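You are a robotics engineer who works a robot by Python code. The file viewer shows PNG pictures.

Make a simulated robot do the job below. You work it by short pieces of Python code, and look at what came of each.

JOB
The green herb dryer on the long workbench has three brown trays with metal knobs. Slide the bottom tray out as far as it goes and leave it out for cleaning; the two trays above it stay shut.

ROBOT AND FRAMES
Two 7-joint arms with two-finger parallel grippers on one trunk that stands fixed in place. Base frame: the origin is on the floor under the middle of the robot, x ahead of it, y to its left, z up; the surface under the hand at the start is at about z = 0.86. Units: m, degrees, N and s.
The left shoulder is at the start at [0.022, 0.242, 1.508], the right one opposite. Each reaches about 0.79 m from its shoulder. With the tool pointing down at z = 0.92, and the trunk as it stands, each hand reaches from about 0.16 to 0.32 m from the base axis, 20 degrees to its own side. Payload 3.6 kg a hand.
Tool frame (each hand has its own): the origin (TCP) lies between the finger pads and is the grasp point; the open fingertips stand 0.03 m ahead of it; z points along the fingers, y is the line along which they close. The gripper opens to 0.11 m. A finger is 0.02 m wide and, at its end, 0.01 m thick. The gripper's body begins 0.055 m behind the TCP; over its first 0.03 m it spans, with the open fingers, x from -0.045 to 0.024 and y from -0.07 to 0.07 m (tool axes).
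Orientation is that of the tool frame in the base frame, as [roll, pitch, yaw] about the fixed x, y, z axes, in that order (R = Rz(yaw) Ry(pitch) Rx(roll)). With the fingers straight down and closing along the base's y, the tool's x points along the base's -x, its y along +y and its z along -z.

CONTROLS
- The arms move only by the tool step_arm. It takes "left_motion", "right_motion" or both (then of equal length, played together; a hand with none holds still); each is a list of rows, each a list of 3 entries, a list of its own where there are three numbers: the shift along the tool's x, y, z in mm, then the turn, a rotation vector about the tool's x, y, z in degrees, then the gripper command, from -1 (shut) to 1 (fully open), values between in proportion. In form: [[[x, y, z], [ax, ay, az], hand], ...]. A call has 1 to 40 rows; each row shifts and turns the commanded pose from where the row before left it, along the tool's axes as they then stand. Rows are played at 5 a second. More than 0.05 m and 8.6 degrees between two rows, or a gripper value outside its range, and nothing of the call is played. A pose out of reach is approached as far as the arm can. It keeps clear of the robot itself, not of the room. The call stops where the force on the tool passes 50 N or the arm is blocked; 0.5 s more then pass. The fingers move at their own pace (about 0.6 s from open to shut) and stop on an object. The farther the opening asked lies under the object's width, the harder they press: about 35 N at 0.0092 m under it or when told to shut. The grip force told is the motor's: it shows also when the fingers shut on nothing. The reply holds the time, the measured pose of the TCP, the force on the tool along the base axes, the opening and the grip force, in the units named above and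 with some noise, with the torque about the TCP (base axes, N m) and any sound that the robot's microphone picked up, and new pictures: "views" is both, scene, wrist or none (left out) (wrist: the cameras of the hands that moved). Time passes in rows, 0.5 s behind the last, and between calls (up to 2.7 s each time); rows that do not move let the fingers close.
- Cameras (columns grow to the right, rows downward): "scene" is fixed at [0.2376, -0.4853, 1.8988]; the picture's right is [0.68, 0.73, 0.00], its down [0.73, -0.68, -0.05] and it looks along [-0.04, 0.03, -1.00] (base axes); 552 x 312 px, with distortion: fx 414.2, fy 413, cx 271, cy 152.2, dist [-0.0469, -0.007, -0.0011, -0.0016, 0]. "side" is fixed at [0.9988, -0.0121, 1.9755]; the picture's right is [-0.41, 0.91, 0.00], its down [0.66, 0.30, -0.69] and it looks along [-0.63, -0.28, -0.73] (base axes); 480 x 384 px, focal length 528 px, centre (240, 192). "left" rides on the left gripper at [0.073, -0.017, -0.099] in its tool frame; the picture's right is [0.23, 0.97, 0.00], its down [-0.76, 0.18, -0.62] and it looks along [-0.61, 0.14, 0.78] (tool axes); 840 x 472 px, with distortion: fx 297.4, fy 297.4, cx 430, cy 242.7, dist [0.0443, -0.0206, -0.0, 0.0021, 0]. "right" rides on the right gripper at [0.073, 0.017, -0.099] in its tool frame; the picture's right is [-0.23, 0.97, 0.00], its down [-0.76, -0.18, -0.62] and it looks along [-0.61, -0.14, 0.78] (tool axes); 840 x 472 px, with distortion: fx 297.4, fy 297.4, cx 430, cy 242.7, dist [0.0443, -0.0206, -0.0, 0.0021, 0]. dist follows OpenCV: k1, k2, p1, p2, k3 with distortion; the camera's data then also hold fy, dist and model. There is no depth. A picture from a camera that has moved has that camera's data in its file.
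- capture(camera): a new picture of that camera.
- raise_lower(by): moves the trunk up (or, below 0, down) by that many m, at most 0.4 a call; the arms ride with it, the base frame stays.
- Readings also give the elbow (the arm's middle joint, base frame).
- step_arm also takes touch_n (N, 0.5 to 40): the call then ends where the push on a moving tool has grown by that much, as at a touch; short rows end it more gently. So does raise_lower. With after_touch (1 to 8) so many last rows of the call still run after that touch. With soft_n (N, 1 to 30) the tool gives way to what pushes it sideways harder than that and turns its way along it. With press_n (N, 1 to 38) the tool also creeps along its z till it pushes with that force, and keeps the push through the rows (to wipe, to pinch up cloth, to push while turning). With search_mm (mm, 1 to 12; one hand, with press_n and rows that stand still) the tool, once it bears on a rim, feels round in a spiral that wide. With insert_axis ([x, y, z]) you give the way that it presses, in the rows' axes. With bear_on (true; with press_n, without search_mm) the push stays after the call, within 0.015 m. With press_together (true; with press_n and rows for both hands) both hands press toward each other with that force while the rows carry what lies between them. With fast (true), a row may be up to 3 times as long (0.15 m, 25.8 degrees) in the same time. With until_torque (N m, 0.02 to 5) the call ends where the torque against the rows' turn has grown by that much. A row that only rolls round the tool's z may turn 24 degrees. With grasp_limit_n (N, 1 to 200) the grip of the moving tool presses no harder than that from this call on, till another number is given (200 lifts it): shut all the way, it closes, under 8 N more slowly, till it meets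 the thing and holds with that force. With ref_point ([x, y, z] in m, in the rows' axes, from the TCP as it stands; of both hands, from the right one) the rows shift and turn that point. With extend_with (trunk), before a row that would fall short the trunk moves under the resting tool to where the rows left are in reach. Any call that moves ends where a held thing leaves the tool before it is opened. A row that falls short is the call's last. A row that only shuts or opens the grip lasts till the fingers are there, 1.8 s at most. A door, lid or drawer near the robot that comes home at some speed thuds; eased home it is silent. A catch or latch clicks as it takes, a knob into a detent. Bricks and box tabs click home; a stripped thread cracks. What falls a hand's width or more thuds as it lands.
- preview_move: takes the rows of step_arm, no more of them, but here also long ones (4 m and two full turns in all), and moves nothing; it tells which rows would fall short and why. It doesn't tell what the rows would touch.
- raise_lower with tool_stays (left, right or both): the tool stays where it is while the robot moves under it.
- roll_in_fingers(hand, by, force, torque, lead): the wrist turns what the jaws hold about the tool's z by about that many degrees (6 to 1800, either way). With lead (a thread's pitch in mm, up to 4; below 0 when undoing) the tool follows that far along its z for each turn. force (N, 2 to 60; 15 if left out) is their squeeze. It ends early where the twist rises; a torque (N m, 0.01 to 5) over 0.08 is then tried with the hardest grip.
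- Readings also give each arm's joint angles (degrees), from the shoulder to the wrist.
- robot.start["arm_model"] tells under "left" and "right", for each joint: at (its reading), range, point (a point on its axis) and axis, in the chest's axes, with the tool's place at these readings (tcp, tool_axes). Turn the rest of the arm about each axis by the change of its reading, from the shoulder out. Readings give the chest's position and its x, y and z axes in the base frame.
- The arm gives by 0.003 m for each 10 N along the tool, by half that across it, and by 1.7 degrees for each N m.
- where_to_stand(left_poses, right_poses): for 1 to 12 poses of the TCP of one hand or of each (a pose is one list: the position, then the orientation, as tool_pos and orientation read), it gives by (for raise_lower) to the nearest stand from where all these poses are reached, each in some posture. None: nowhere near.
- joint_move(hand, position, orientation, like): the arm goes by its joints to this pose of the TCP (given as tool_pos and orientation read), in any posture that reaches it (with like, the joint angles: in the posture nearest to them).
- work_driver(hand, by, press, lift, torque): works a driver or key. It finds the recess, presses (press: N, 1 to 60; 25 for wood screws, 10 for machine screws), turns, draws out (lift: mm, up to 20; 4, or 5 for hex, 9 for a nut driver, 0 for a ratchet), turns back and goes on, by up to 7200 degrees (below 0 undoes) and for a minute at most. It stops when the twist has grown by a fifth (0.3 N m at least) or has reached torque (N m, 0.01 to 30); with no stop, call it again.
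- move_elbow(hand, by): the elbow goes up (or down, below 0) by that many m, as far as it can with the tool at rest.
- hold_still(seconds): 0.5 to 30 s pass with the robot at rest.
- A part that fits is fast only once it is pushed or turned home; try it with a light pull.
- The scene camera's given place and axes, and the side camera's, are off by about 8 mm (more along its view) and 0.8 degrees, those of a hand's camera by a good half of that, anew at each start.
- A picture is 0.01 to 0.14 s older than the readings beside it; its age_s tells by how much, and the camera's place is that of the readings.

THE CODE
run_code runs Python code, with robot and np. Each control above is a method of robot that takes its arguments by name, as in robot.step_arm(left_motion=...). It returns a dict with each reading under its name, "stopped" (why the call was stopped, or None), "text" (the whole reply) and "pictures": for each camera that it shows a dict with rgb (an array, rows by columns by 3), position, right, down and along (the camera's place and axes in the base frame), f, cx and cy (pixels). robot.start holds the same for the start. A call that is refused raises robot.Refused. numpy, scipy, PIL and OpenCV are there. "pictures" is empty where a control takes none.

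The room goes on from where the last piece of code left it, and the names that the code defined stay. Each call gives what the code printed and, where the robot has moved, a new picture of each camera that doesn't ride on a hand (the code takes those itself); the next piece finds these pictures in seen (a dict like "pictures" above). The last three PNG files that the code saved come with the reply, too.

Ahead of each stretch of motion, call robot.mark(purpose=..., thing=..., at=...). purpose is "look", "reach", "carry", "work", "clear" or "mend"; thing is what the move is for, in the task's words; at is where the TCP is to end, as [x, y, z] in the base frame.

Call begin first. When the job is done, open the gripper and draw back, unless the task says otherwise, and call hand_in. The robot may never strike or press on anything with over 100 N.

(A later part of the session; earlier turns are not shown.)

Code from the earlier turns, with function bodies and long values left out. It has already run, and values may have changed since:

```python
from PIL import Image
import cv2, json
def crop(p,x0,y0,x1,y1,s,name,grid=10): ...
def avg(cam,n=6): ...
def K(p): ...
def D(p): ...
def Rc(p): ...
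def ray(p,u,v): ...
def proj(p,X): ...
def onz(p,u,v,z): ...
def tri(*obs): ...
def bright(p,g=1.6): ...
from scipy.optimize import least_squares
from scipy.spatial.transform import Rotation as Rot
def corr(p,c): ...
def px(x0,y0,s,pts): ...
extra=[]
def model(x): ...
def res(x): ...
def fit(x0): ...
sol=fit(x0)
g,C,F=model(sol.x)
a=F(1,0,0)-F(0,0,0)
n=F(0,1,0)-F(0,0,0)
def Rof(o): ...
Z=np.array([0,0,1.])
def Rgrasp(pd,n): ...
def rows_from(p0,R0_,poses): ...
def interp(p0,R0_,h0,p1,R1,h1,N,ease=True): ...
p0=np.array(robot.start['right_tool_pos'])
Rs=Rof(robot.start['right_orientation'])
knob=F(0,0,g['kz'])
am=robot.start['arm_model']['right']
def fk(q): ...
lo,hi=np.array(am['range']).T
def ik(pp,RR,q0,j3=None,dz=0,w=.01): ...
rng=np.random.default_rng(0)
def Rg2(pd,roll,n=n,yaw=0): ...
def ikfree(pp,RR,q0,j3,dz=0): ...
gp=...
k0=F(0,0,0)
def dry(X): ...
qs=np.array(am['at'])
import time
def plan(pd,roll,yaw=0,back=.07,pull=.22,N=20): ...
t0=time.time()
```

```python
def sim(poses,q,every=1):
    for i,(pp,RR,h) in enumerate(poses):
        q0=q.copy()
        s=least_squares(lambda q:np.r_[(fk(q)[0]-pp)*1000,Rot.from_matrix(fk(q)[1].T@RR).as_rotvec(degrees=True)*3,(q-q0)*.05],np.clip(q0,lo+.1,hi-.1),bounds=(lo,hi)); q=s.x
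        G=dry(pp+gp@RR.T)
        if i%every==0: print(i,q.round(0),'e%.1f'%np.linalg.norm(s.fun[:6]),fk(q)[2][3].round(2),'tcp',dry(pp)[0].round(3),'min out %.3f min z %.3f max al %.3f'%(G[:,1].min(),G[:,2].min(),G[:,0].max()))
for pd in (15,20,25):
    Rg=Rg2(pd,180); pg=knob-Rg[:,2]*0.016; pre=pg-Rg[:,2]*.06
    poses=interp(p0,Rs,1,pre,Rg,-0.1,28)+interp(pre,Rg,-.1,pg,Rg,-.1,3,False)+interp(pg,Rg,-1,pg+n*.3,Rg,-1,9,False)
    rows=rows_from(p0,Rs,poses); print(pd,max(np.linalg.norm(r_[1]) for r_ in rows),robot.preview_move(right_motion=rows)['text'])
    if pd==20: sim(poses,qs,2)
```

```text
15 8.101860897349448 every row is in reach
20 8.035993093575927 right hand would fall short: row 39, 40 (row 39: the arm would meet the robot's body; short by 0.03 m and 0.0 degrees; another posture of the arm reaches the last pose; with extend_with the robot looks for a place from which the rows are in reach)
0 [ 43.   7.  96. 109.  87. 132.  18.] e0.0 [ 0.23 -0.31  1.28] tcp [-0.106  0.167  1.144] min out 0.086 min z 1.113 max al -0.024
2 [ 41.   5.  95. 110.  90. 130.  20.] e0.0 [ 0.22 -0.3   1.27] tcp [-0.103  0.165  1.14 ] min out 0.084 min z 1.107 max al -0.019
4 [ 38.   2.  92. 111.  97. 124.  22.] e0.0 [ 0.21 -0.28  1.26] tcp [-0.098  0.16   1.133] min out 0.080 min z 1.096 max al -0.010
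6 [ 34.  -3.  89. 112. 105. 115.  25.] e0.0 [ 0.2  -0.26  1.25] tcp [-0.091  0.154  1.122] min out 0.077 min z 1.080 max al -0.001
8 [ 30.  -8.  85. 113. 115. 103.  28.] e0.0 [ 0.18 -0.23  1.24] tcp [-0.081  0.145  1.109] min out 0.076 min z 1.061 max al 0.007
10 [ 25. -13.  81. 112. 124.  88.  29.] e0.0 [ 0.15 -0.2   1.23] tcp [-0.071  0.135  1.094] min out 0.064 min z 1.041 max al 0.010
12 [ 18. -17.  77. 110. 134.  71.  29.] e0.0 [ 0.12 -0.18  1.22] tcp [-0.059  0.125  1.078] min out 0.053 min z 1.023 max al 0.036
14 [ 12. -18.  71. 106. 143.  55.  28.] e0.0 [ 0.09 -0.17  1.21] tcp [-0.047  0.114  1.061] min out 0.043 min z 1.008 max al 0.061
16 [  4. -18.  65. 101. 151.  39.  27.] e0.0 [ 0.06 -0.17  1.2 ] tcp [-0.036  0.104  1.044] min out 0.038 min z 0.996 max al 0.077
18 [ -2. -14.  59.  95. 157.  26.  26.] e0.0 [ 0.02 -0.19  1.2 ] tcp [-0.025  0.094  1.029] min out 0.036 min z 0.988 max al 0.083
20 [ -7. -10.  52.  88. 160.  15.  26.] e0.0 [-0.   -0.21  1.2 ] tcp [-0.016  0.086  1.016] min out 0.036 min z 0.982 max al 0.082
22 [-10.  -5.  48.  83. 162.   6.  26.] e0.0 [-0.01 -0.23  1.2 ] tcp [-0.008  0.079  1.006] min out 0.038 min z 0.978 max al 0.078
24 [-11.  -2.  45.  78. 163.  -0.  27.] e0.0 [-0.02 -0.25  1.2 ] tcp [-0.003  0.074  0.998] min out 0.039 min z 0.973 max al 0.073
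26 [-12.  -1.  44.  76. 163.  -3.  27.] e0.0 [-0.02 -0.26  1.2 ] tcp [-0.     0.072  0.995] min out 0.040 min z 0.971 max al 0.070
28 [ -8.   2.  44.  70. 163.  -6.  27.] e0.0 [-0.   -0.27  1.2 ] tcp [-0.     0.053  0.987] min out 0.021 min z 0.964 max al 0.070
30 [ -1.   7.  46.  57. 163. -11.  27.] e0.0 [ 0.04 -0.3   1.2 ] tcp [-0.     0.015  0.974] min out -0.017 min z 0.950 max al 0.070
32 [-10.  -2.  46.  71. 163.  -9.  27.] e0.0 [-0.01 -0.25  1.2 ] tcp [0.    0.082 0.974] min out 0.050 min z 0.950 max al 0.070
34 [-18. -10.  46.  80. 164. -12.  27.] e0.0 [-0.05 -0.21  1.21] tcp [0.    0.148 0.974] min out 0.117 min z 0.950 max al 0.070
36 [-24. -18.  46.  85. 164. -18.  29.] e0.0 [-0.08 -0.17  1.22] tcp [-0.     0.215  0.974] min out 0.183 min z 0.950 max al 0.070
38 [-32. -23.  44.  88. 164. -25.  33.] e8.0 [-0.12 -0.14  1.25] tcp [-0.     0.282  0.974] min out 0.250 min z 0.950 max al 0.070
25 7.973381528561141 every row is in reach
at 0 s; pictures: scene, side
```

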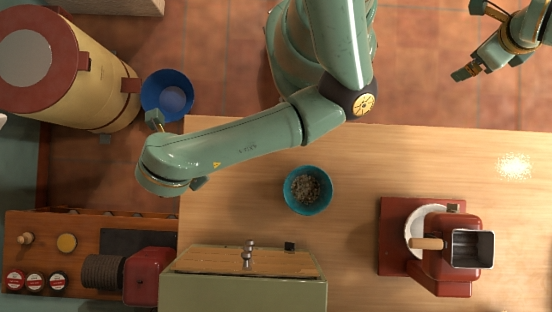

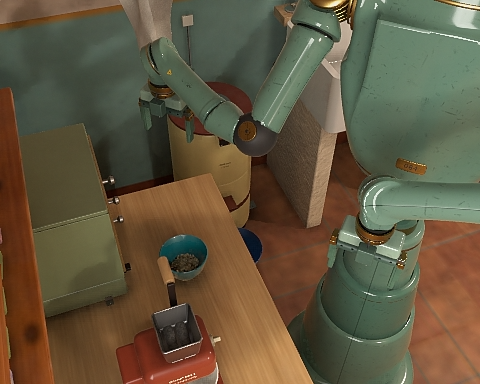

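```python
Rg=Rg2(15,180); pg=knob-Rg[:,2]*0.016; pre=pg-Rg[:,2]*.06
poses=interp(p0,Rs,1,pre,Rg,-0.1,28)
print(min(dry(pp+gp@RR.T)[:,1].min() for pp,RR,h in poses))
robot.mark(purpose='reach',thing='metal knob of the bottom tray',at=pg.round(4).tolist())
r=robot.step_arm(right_motion=rows_from(p0,Rs,poses),views='wrist')
print(r['text']); print(pre,Rot.from_matrix(Rg).as_euler('xyz',degrees=True))
cmd=(pre.copy(),Rg.copy())
R1=avg('right',3); r1=r
im=Image.fromarray(R1['rgb']); im.resize((im.width*2,im.height*2),Image.LANCZOS).save('right1.png')
```

```text
0.03779233975553461
clock: 7.1
left_tool_pos: [0.3479, -0.0271, 1.1427]
left_orientation: [-180.0, 0.0, 180.0]
left_wrist_force: [0.8, -0.1, 0.2]
left_wrist_torque: [-0.01, -0.02, 0.03]
left_opening: 0.1098
left_grip_force: 0.0
left_joint angles: [81.4, 4.0, -112.8, 92.4, -123.3, 79.6, -110.3]
left_elbow: [0.3278, 0.2381, 1.448]
right_tool_pos: [0.275, -0.5716, 0.9868]
right_orientation: [179.9, -75.1, -44.8]
right_wrist_force: [0.4, -0.7, -0.1]
right_wrist_torque: [0.01, 0.02, 0.02]
right_opening: 0.0494
right_grip_force: 0.1
right_joint angles: [-19.5, 16.0, 16.4, 69.2, 65.0, 30.1, 132.5]
right_elbow: [-0.0517, -0.3372, 1.2166]
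right joints allow a turn about the tool's z of: [40.0, -300.0]
trunk travel left (down, up): [-0.621, 0.142]
chest position: [0.0024, -0.0007, 1.5084]
chest axes: [[1.0, 0.0, -0.0051], [0.0, 1.0, 0.0001], [0.0051, -0.0001, 1.0]]
[ 0.2753 -0.5707  0.9878] [180.     -75.     -44.8744]
at 7 s; pictures: scene, side, right1.png
```

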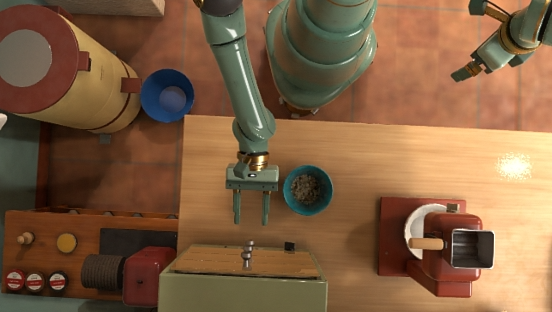

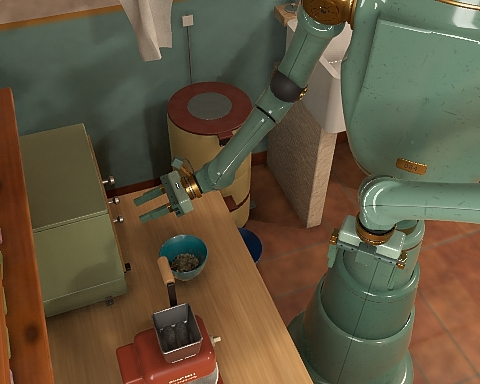

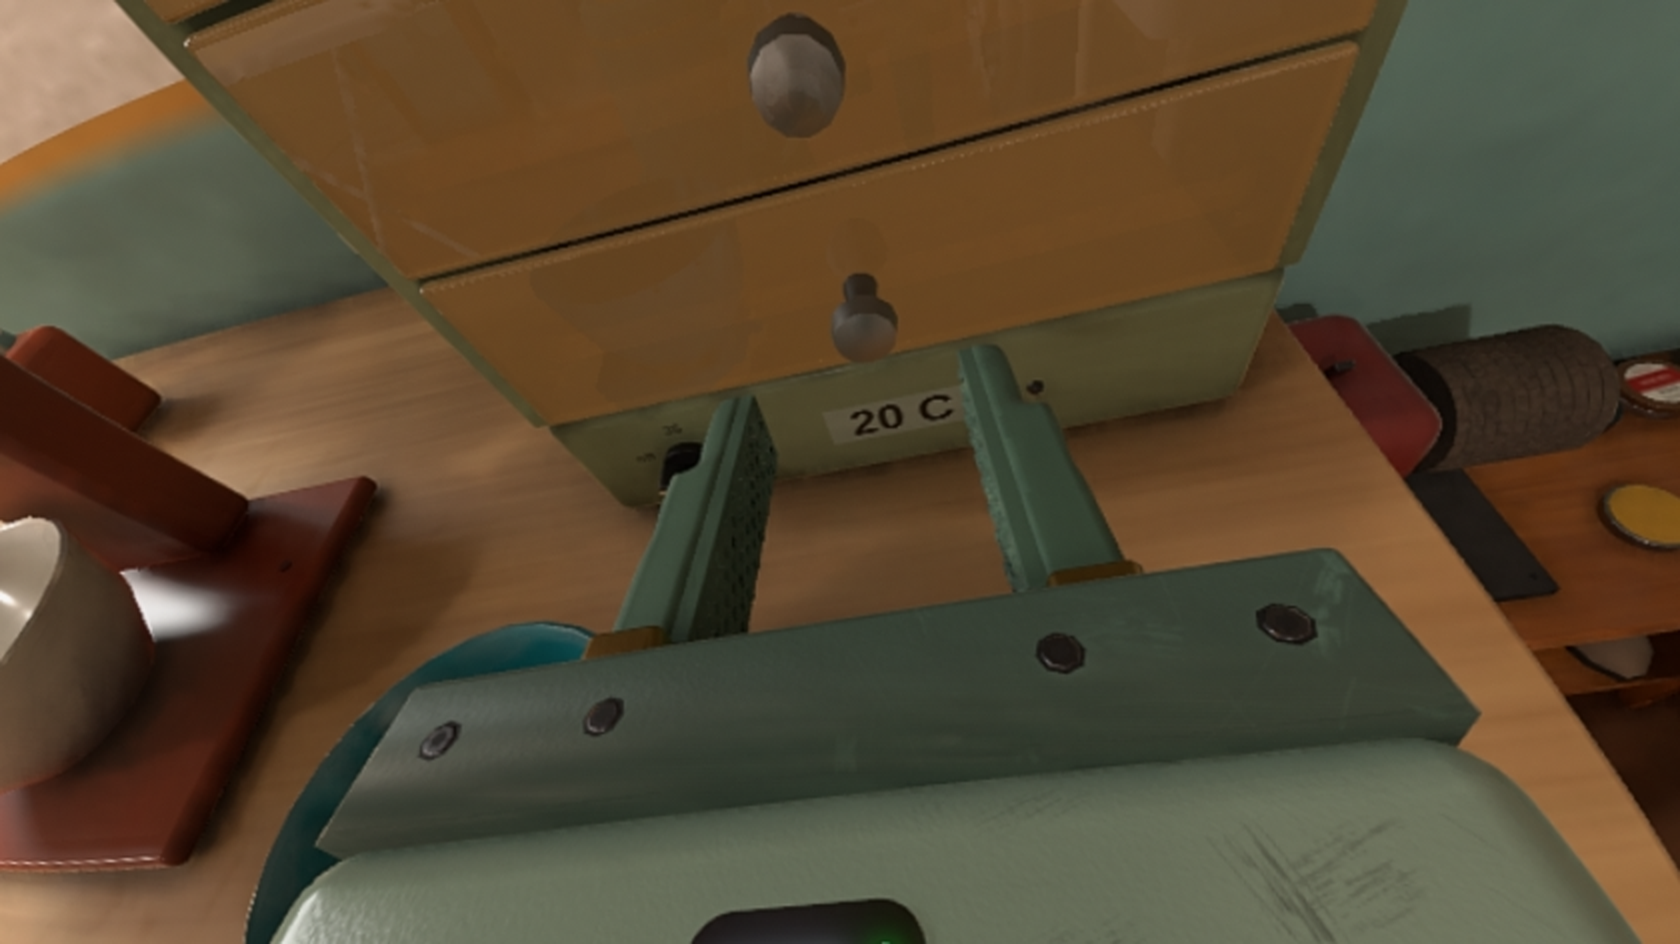

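```python
S1=avg('scene',3); Sd1=avg('side',3)
crop(bright(R1,1.7),190,110,530,270,5,'a.png',10)
crop(bright(R1,1.7),100,290,330,472,6,'b.png',10)
crop(bright(Sd1,1.4),105,170,195,235,10,'c1.png',5); crop(bright(S1,1.2),215,180,305,245,10,'c2.png',5); crop(bright(R1,1.7),590,5,720,210,6,'c3.png',10)
A=Image.new('RGB',(1680,1300)); A.paste(Image.open('c1.png'),(0,0)); A.paste(Image.open('c2.png'),(0,650)); A.paste(Image.open('c3.png'),(900,0))
import os
for f_ in('c1.png','c2.png','c3.png'): os.remove(f_)
A.save('c.png')
C1=corr(R1,sol.x[12:18]); print(proj(C1,np.array([knob,knob+Z*g['pit'],F(g['w'],-g['s'],g['zb']),F(-g['w'],-g['s'],g['zb'])])))
```

```text
[[426.2412 162.6456]
 [389.4781  34.7215]
 [270.9737 212.9929]
 [630.2639 134.3219]]
at 7 s; pictures: a.png, b.png, c.png
```

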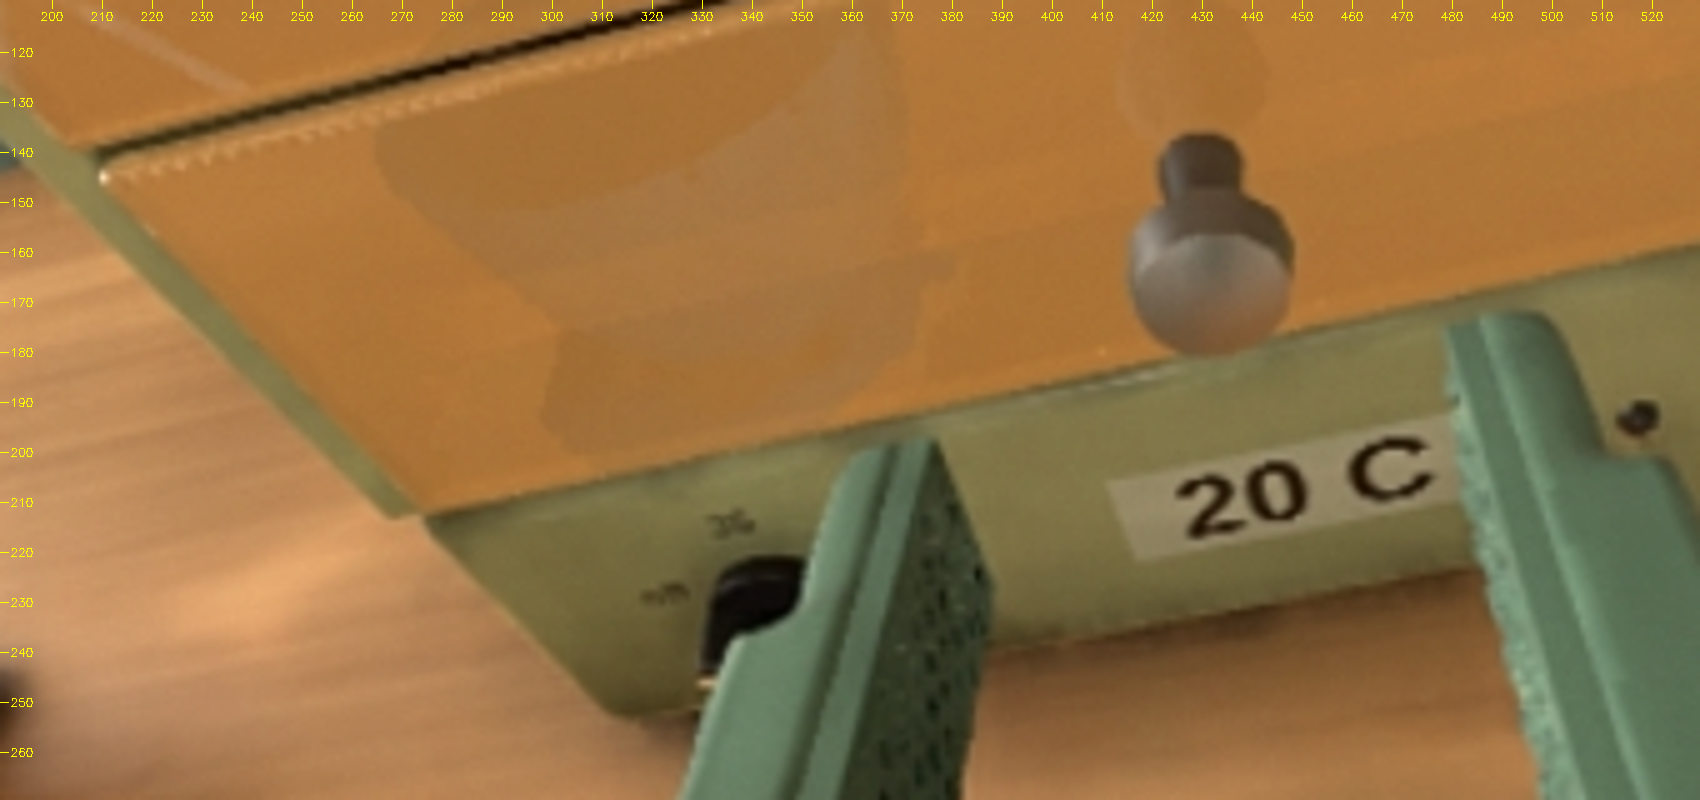

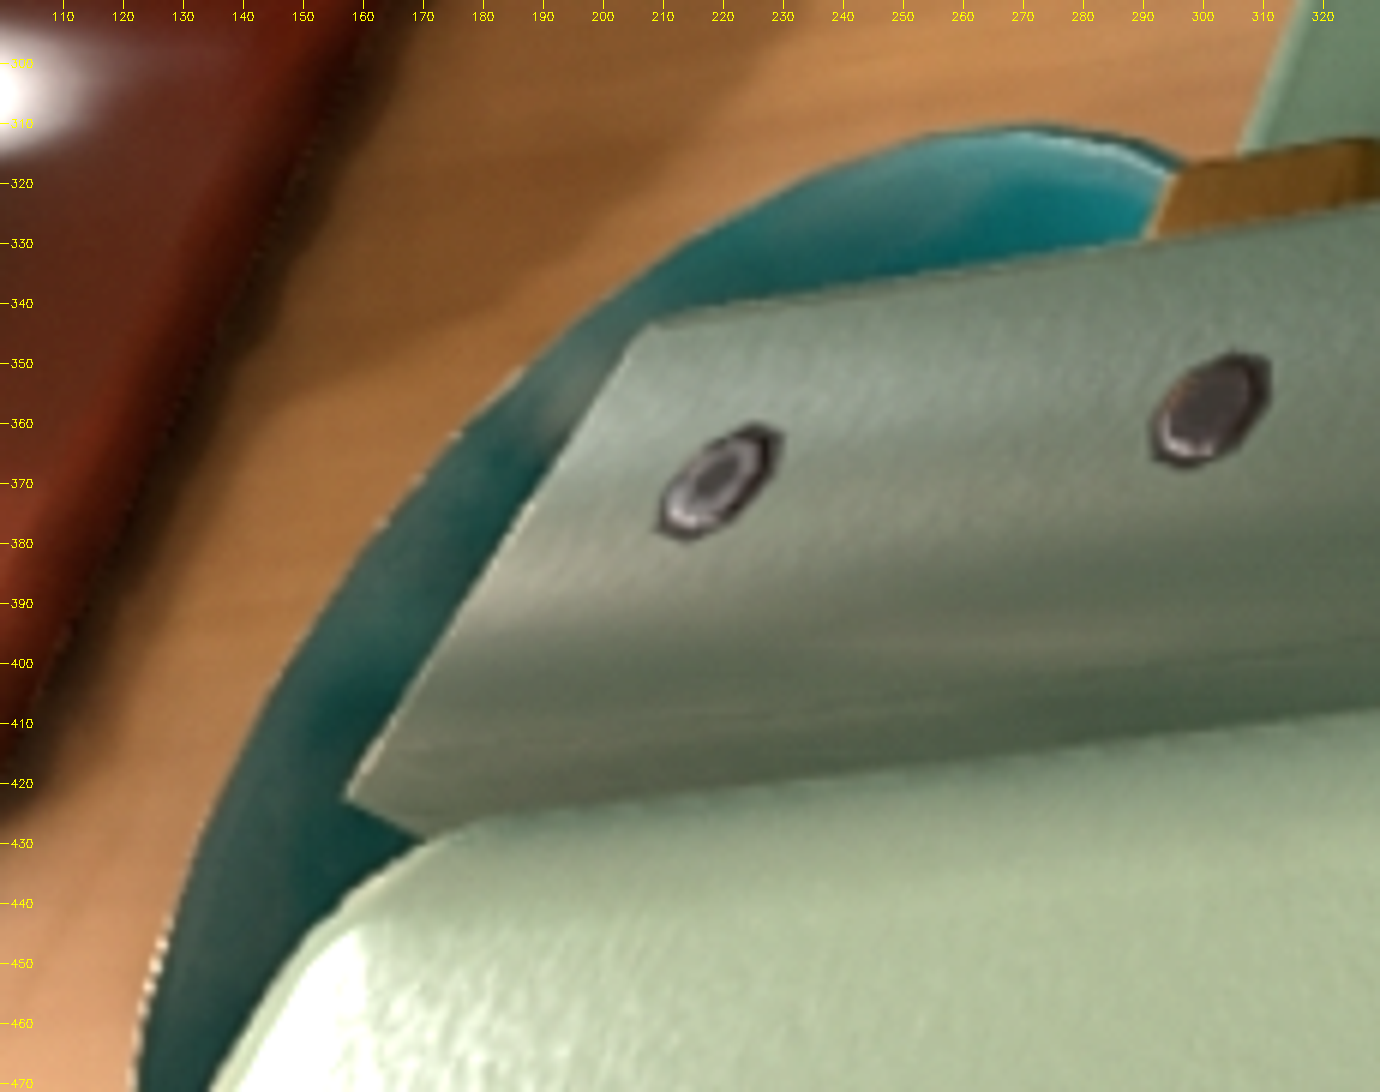

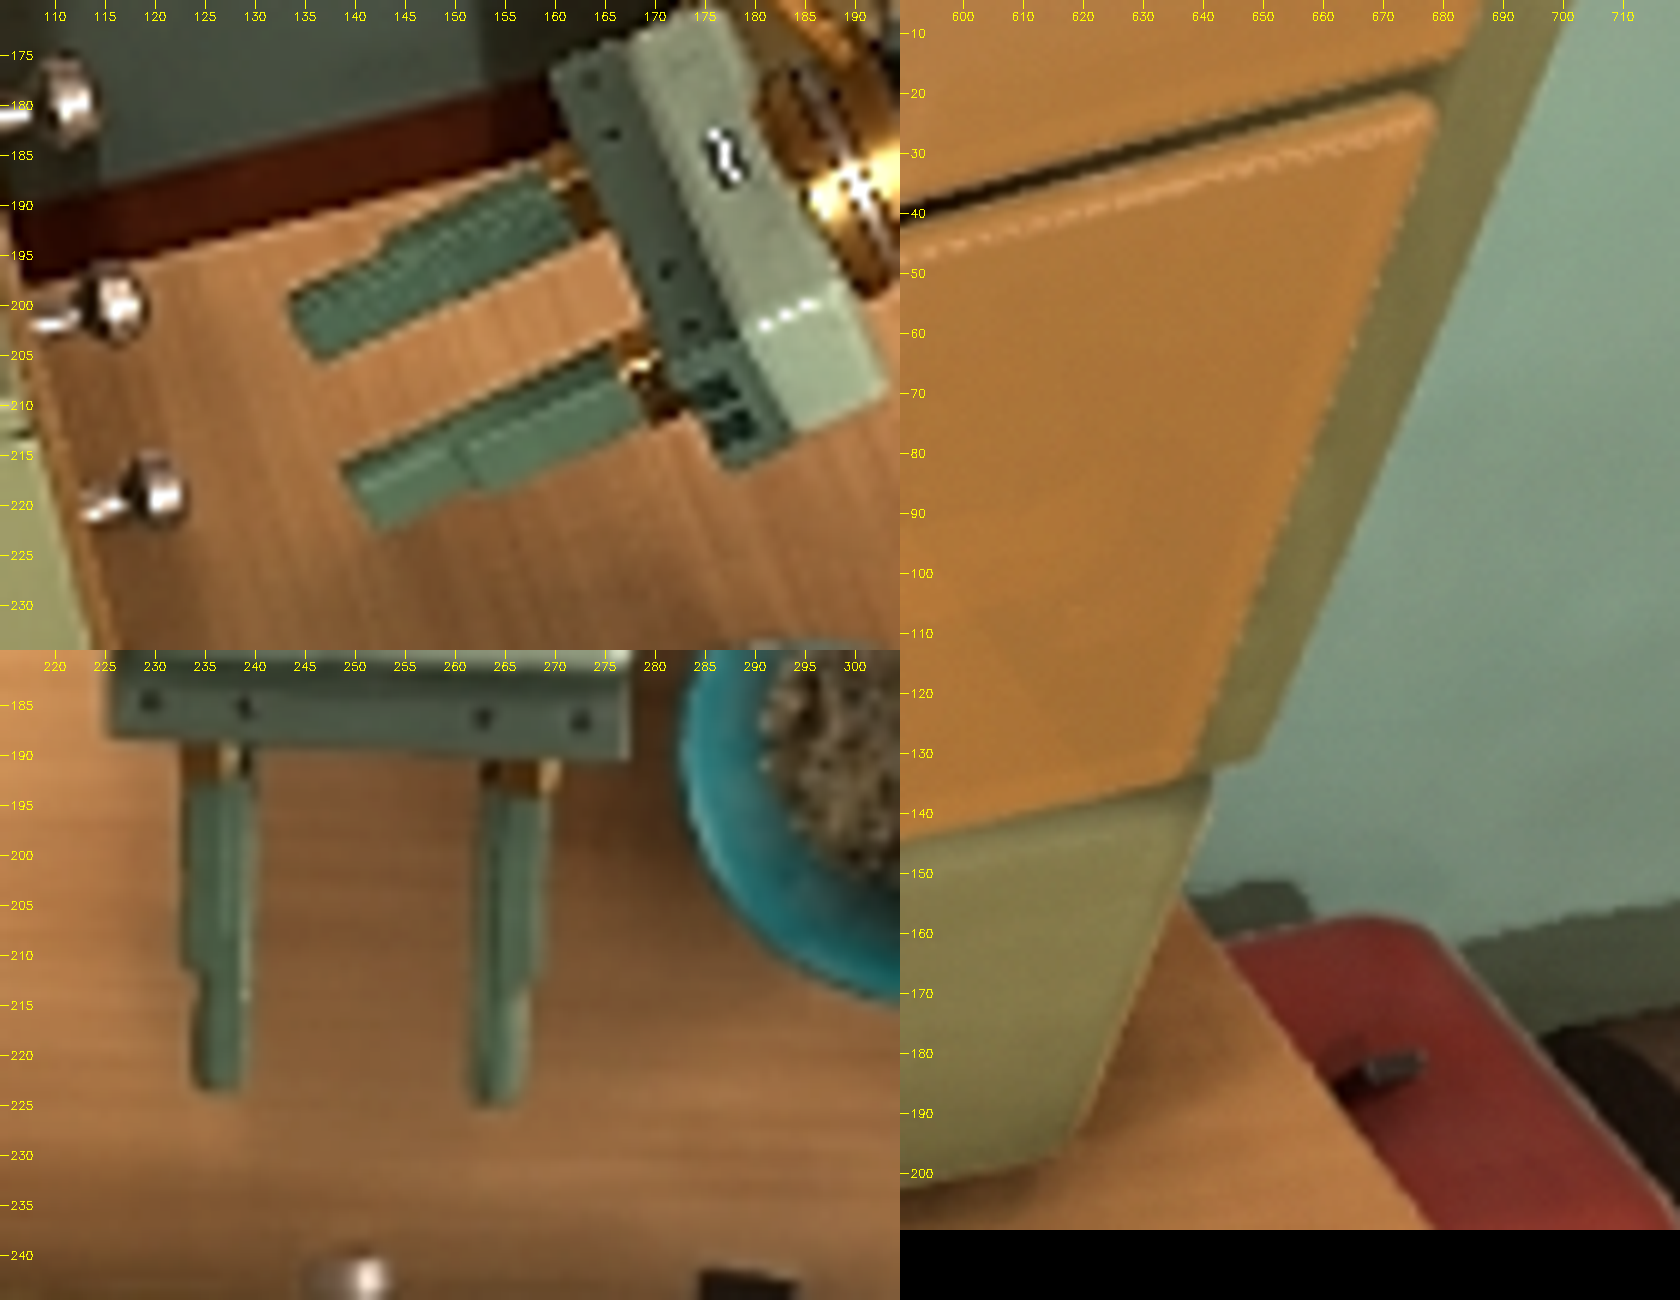

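```python
T1=np.array(r1['right_tool_pos']); Q1=Rof(r1['right_orientation'])
def ex1(x,g,C,F,pt,ln,circ):
    C['r1']=corr(R1,x[12:18])
    pt('r1',F(0,0,g['kz']),432,162.8,1); pt('r1',F(0,0,g['kz']+g['pit']),398.3,36.3,1.5)
    pt('r1',F(0,-g['s'],g['kz']),429.7,143.5,1)
    pt('r1',F(g['w'],-g['s'],g['zb']),273.3,212.5,1); pt('r1',F(-g['w'],-g['s'],g['zb']),637.7,133.7,1)
    ln('r1',F(-.1,-g['s'],g['zb']),F(.1,-g['s'],g['zb']),px(190,110,5,[(700,455),(1100,372),(1698,245)]))
    zt=2*g['kz']-g['zb']
    pt('r1',F(g['w'],-g['s'],zt),209,144.5,2); pt('r1',F(-g['w'],-g['s'],zt),679.3,22.5,2)
    circ('r1',px(100,290,6,[(1180,160),(1030,122),(900,141),(750,203),(600,305),(455,433),(340,575),(250,735),(185,880),(135,1070)]),.8)
    tp=lambda x_,y_,z_:T1+Q1@np.array([x_,y_,z_])
    h=.0494/2
    pt('r1',tp(.009,-h,.03),376.5,197.3,2.5); pt('r1',tp(.009,h,.03),479,174.7,2.5); pt('r1',tp(-.009,-h,.03),388.3,227,2.5)
    pt('scene',tp(.008,h+.005,.03),236.1,223.7,.5); pt('scene',tp(.008,-h-.005,.03),264,225,.5)
    pt('side',tp(0,h+.005,.03),134.8,202.5,.6); pt('side',tp(0,-h-.005,.03),140.2,219.3,.6)
extra[:]=[ex1]
sol=fit(sol.x)
g,C,F=model(sol.x); print(np.degrees(g['yaw']),np.degrees(g['byaw'])); print(sol.fun[-41:].round(1))
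a=F(1,0,0)-F(0,0,0); n=F(0,1,0)-F(0,0,0); k0=F(0,0,0); knob=F(0,0,g['kz']); b=np.array([g['bx'],g['by'],0])-k0; print('bowl along/out',b@a,b@n)
print('knob in tool',Q1.T@(knob-T1))
C1=corr(R1,sol.x[12:18]); print('knob dia',33/297.4*np.dot(knob-C1['position'],C1['along']))
```

```text
rms 0.5572362607980894 max 2.2945530626724917
kx 0.3271 0.0007 | ky -0.6245 0.0005 | kz 0.9681 0.0009 | yaw 0.7879 0.0043 | pit 0.0696 0.0007 | s 0.0217 0.0007 | w 0.1375 0.0009 | zb 0.9357 0.001 | zt 1.1408 0.0033 | W 0.1481 0.0011 | sb 0.0283 0.0011 | ZT 1.1703 0.0023 | z0 0.8597 0.0024 | bx 0.3319 0.0007 | by -0.4459 0.0006 | bz 0.9298 0.001 | br 0.0598 0.0003 | dx 0.4055 0.0013 | dy -0.5695 0.0013 | dz 0.8947 0.0021 | cx -0.0138 0.0016 | cy -0.5448 0.0017 | byaw 0.7844 0.0035 | r1x 0.4744 0.003 | r1y -0.32 0.0026 | r1z 0.8717 0.0062 | r2x 0.6281 0.004 | r2y -0.1663 0.003 | 
clearance 0.005878171493825857 0.000989633594126906
[[ 0.0014 -0.0012 -0.0066  0.002  -0.005   0.0081]
 [ 0.0036 -0.0045 -0.0027 -0.0009 -0.0099  0.0063]
 [-0.0009 -0.0019 -0.0042  0.0074 -0.0018 -0.001 ]
 [-0.0011 -0.0009 -0.0014 -0.0012  0.002  -0.0011]]
45.145740869035016 44.94474575788648
[-0.3 -0.2 -0.4  0.2 -0.1 -1.9  1.2  0.1  0.1  0.4  0.9  0.4 -0.5  0.3
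  1.   0.6  0.9 -1.1  0.3  0.1 -0.2 -0.7  0.5  0.6 -0.6 -0.4 -0.7  1.2
  0.3 -0.6  1.   0.9 -0.2  0.9  0.1 -1.  -0.2  0.   0.5  0.3  0.2]
bowl along/out 0.13005312766292598 0.12251070528962613
knob in tool [0.001  0.0007 0.0765]
knob dia 0.020740775896372837
at 7 s; pictures: none, as the robot has not moved
```

```python
n=np.array([-np.sin(np.radians(45.05)),np.cos(np.radians(45.05)),0]); a=np.array([n[1],-n[0],0])
pg=knob-Rg[:,2]*0.0145
poses=interp(cmd[0],cmd[1],-.1,pg,Rg,-.2,7)+[(pg,Rg,-1)]
robot.mark(purpose='reach',thing='metal knob of the bottom tray',at=pg.round(4).tolist())
r=robot.step_arm(right_motion=rows_from(*cmd,poses),views='wrist')
def show(r):
    print('\n'.join(l for l in r['text'].split('\n') if not l.startswith(('left','chest','trunk')))); print('stopped',r['stopped'])
    f_=np.array(r['right_wrist_force']); print('tcp along/out/z',dry(np.array(r['right_tool_pos']))[0],'force along/out/z',f_@a,f_@n,f_[2])
show(r); print(pg); cmd=(pg.copy(),Rg.copy()); r2=r
R2=r['pictures']['right']; im=Image.fromarray(R2['rgb']); im.resize((im.width*2,im.height*2),Image.LANCZOS).save('right2.png')
```

```text
clock: 9.9
right_tool_pos: [0.3177, -0.6141, 0.9704]
right_orientation: [179.8, -75.2, -44.7]
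right_wrist_force: [-0.9, 2.4, -0.2]
right_wrist_torque: [-0.09, -0.24, 0.13]
right_opening: 0.0215
right_grip_force: 35.3
right_joint angles: [-7.2, 24.4, 7.7, 49.5, 59.8, 33.8, 144.4]
right_elbow: [0.018, -0.3744, 1.2255]
right joints allow a turn about the tool's z of: [30.0, -360.0]
stopped None
tcp along/out/z [0.0007 0.014  0.9704] force along/out/z 1.0626960889985888 2.3325258889082248 -0.2
[ 0.3171 -0.6146  0.9719]
at 10 s; pictures: scene, side, right2.png
```

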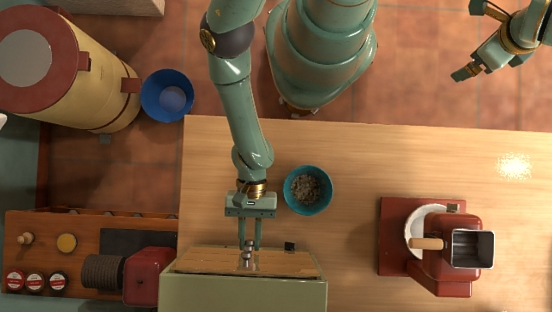

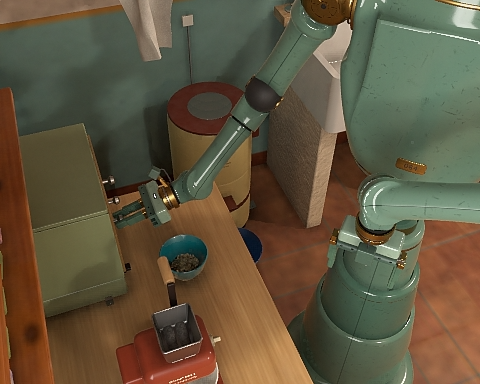

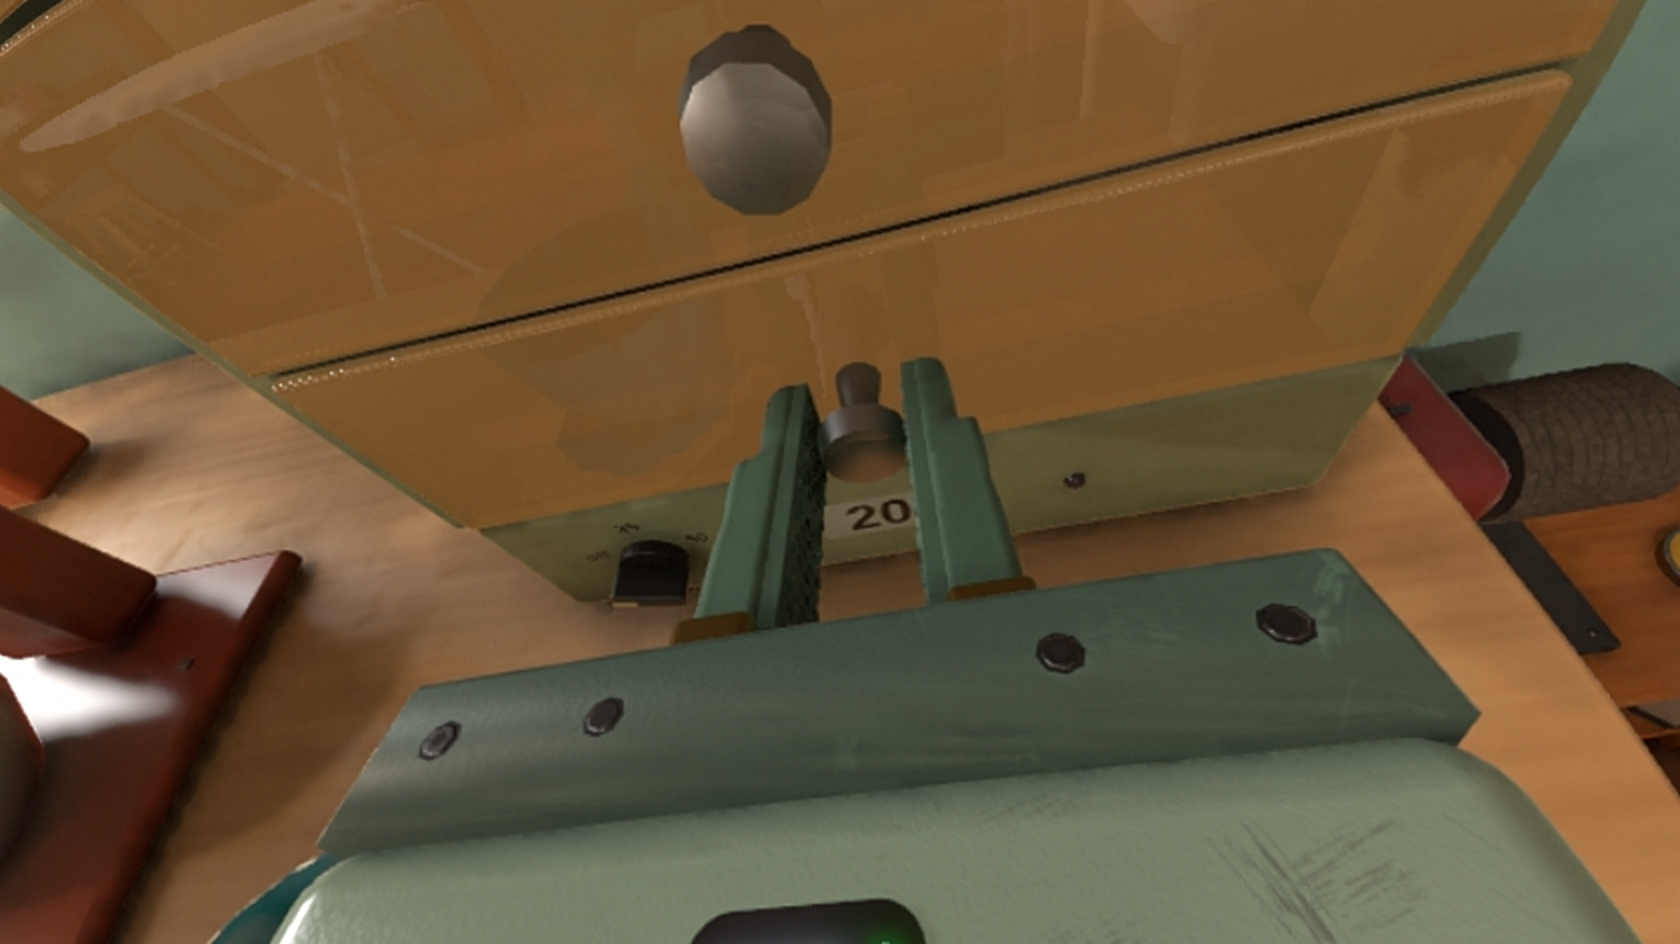

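```python
p1=cmd[0]+n*0.078
robot.mark(purpose='work',thing='bottom tray of the herb dryer',at=p1.round(4).tolist())
r=robot.step_arm(right_motion=rows_from(*cmd,interp(cmd[0],Rg,-1,p1,Rg,-1,16,False)),touch_n=20,views='wrist')
show(r); r3=r
if r['stopped'] is None: cmd=(p1.copy(),Rg.copy())
R3=r['pictures']['right']; im=Image.fromarray(R3['rgb']); im.resize((im.width*2,im.height*2),Image.LANCZOS).save('right3.png')
Sd3=avg('side',3); S3=avg('scene',3)
crop(bright(Sd3,1.5),90,170,215,305,9,'a.png',5); crop(bright(S3,1.2),170,150,345,290,8,'b.png',10)
```

```text
clock: 13.5
right_tool_pos: [0.2624, -0.5596, 0.9706]
right_orientation: [-180.0, -75.0, -44.8]
right_wrist_force: [3.1, 2.9, -0.2]
right_wrist_torque: [0.03, 0.25, -0.24]
right_opening: 0.0215
right_grip_force: 35.2
right_joint angles: [-20.2, 16.6, 12.7, 66.3, 61.8, 35.1, 135.8]
right_elbow: [-0.0571, -0.3357, 1.2193]
right joints allow a turn about the tool's z of: [40.0, -280.0]
stopped None
tcp along/out/z [0.0002 0.0916 0.9706] force along/out/z 4.242515658242279 -0.14512370436659397 -0.2
at 13 s; pictures: scene, side, right3.png, a.png, b.png
```

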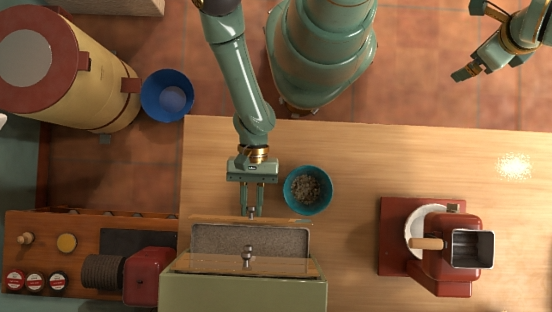

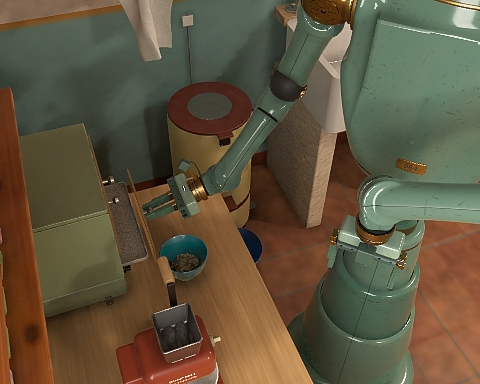

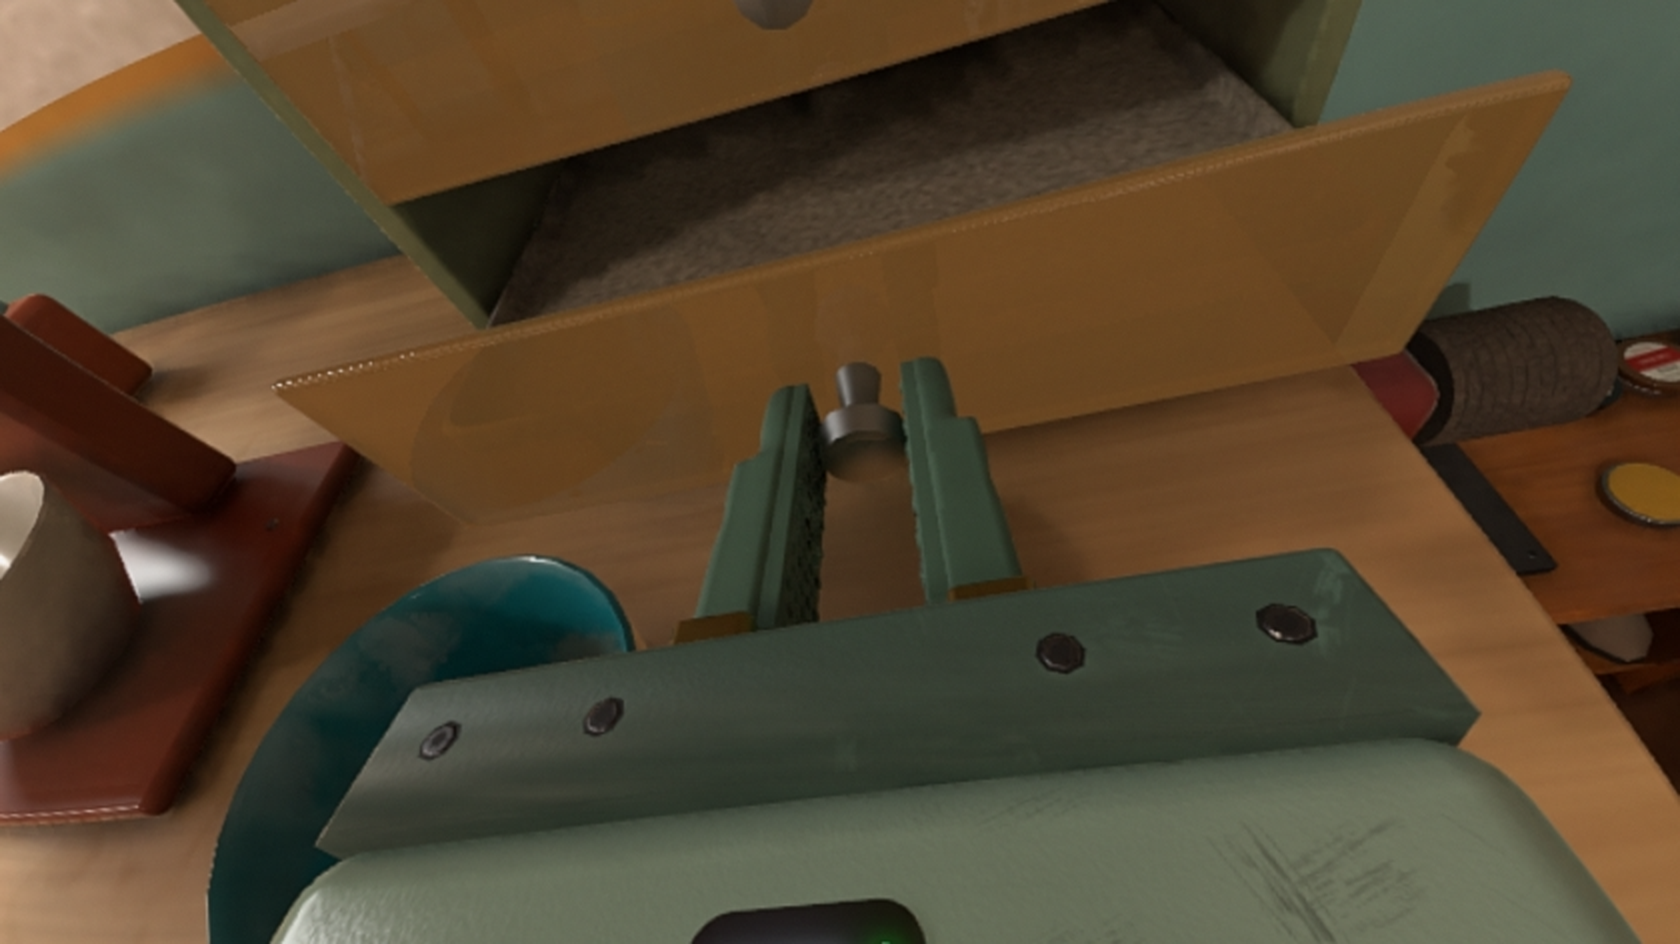

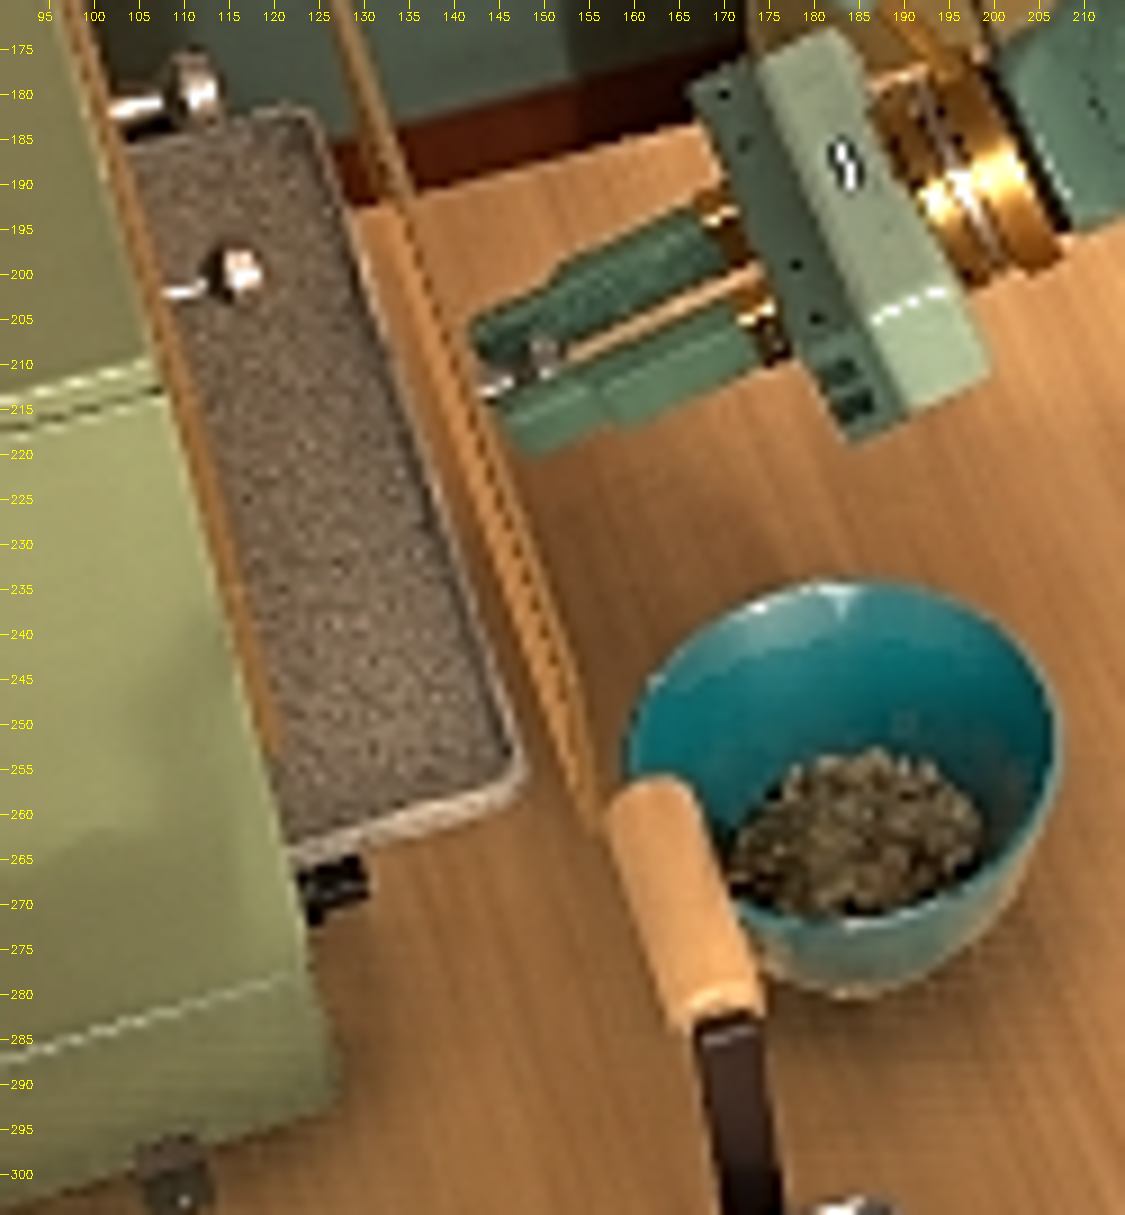

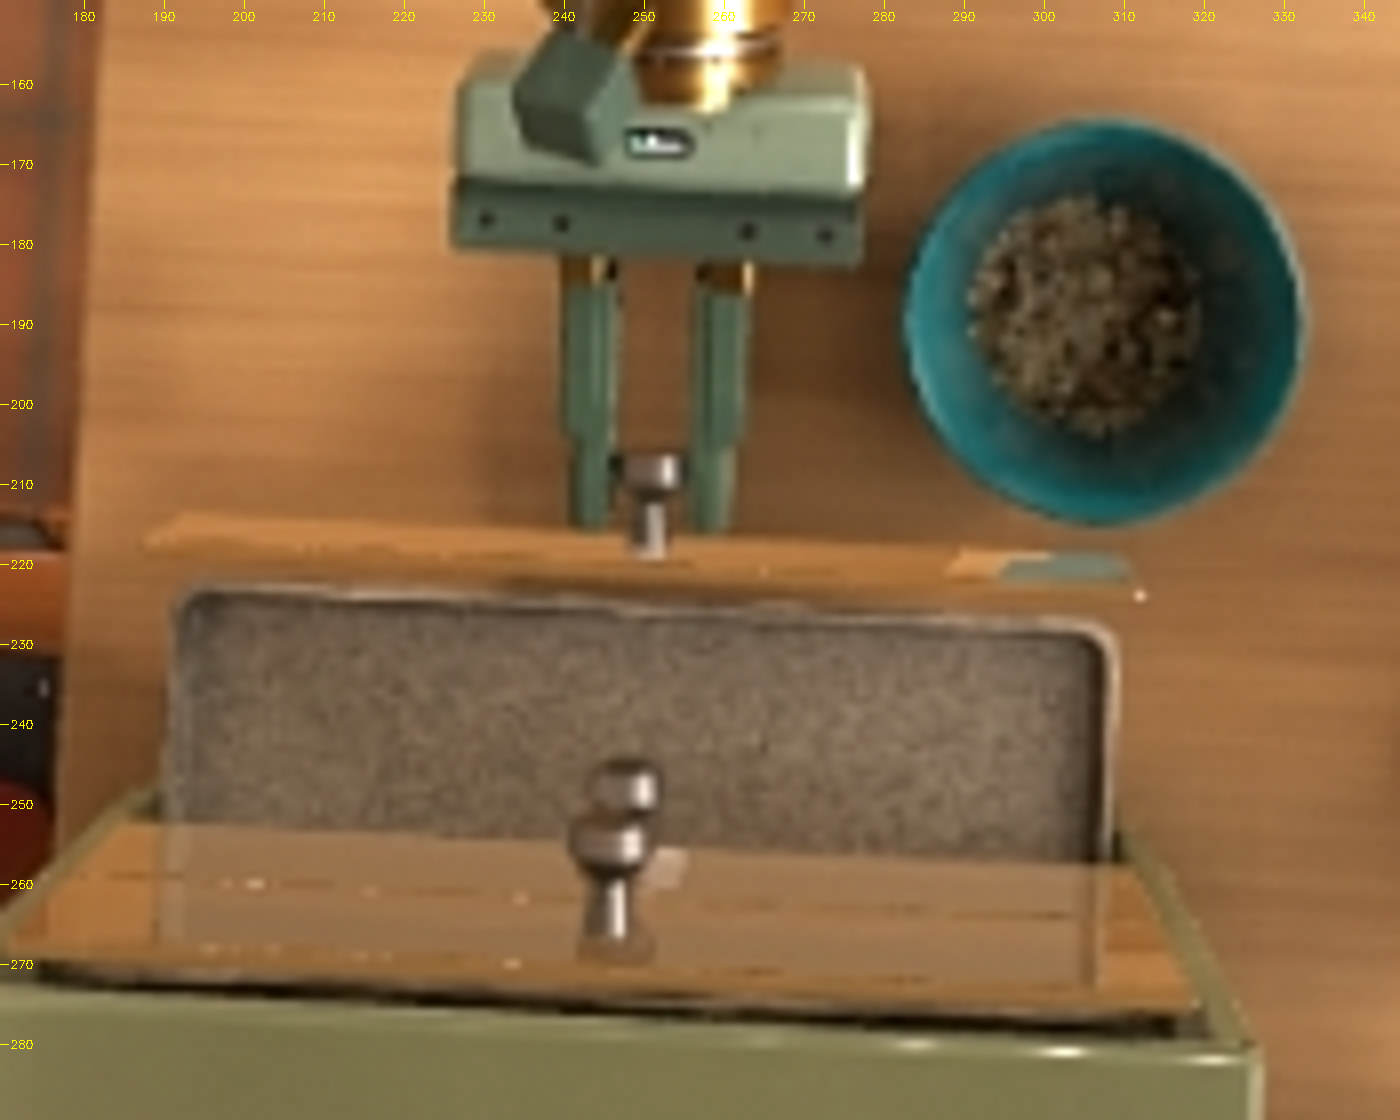

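```python
R3=avg('right',3)
C3=corr(R3,sol.x[12:18]); d3=0.0776
x0_,y0_,s_=170,225,8
crop(bright(R3,1.8),x0_,y0_,370,340,s_,'a.png',10)
A=np.array(Image.open('a.png'))
def dots(X,col):
    for u,v in proj(C3,X): cv2.circle(A,(int((u-x0_+.5)*s_),int((v-y0_+.5)*s_)),2,col,-1)
t=np.linspace(0,2*np.pi,73)
dots(np.c_[g['bx']+g['br']*np.cos(t),g['by']+g['br']*np.sin(t),g['bz']+0*t],(255,0,0))
dots(np.array([F(al,-g['s']+d3,g['zb']) for al in np.linspace(0,g['w'],20)]),(0,0,255))
dots(np.array([F(al,-g['s']+d3,g['bz']) for al in np.linspace(0,g['w'],20)]),(255,255,255))
Image.fromarray(A).save('a.png')
print(proj(C['scene'],np.array([F(.125,-g['s']+d3,g['zb']),F(.13,.1225-.0598,g['bz'])])))
print(robot.preview_move(right_motion=rows_from(*cmd,interp(cmd[0],Rg,-1,cmd[0]+n*.2,Rg,-1,40,False)))['text'])
```

```text
[[304.4938 218.2275]
 [306.521  215.144 ]]
every row is in reach
at 13 s; pictures: scene, side, a.png
```

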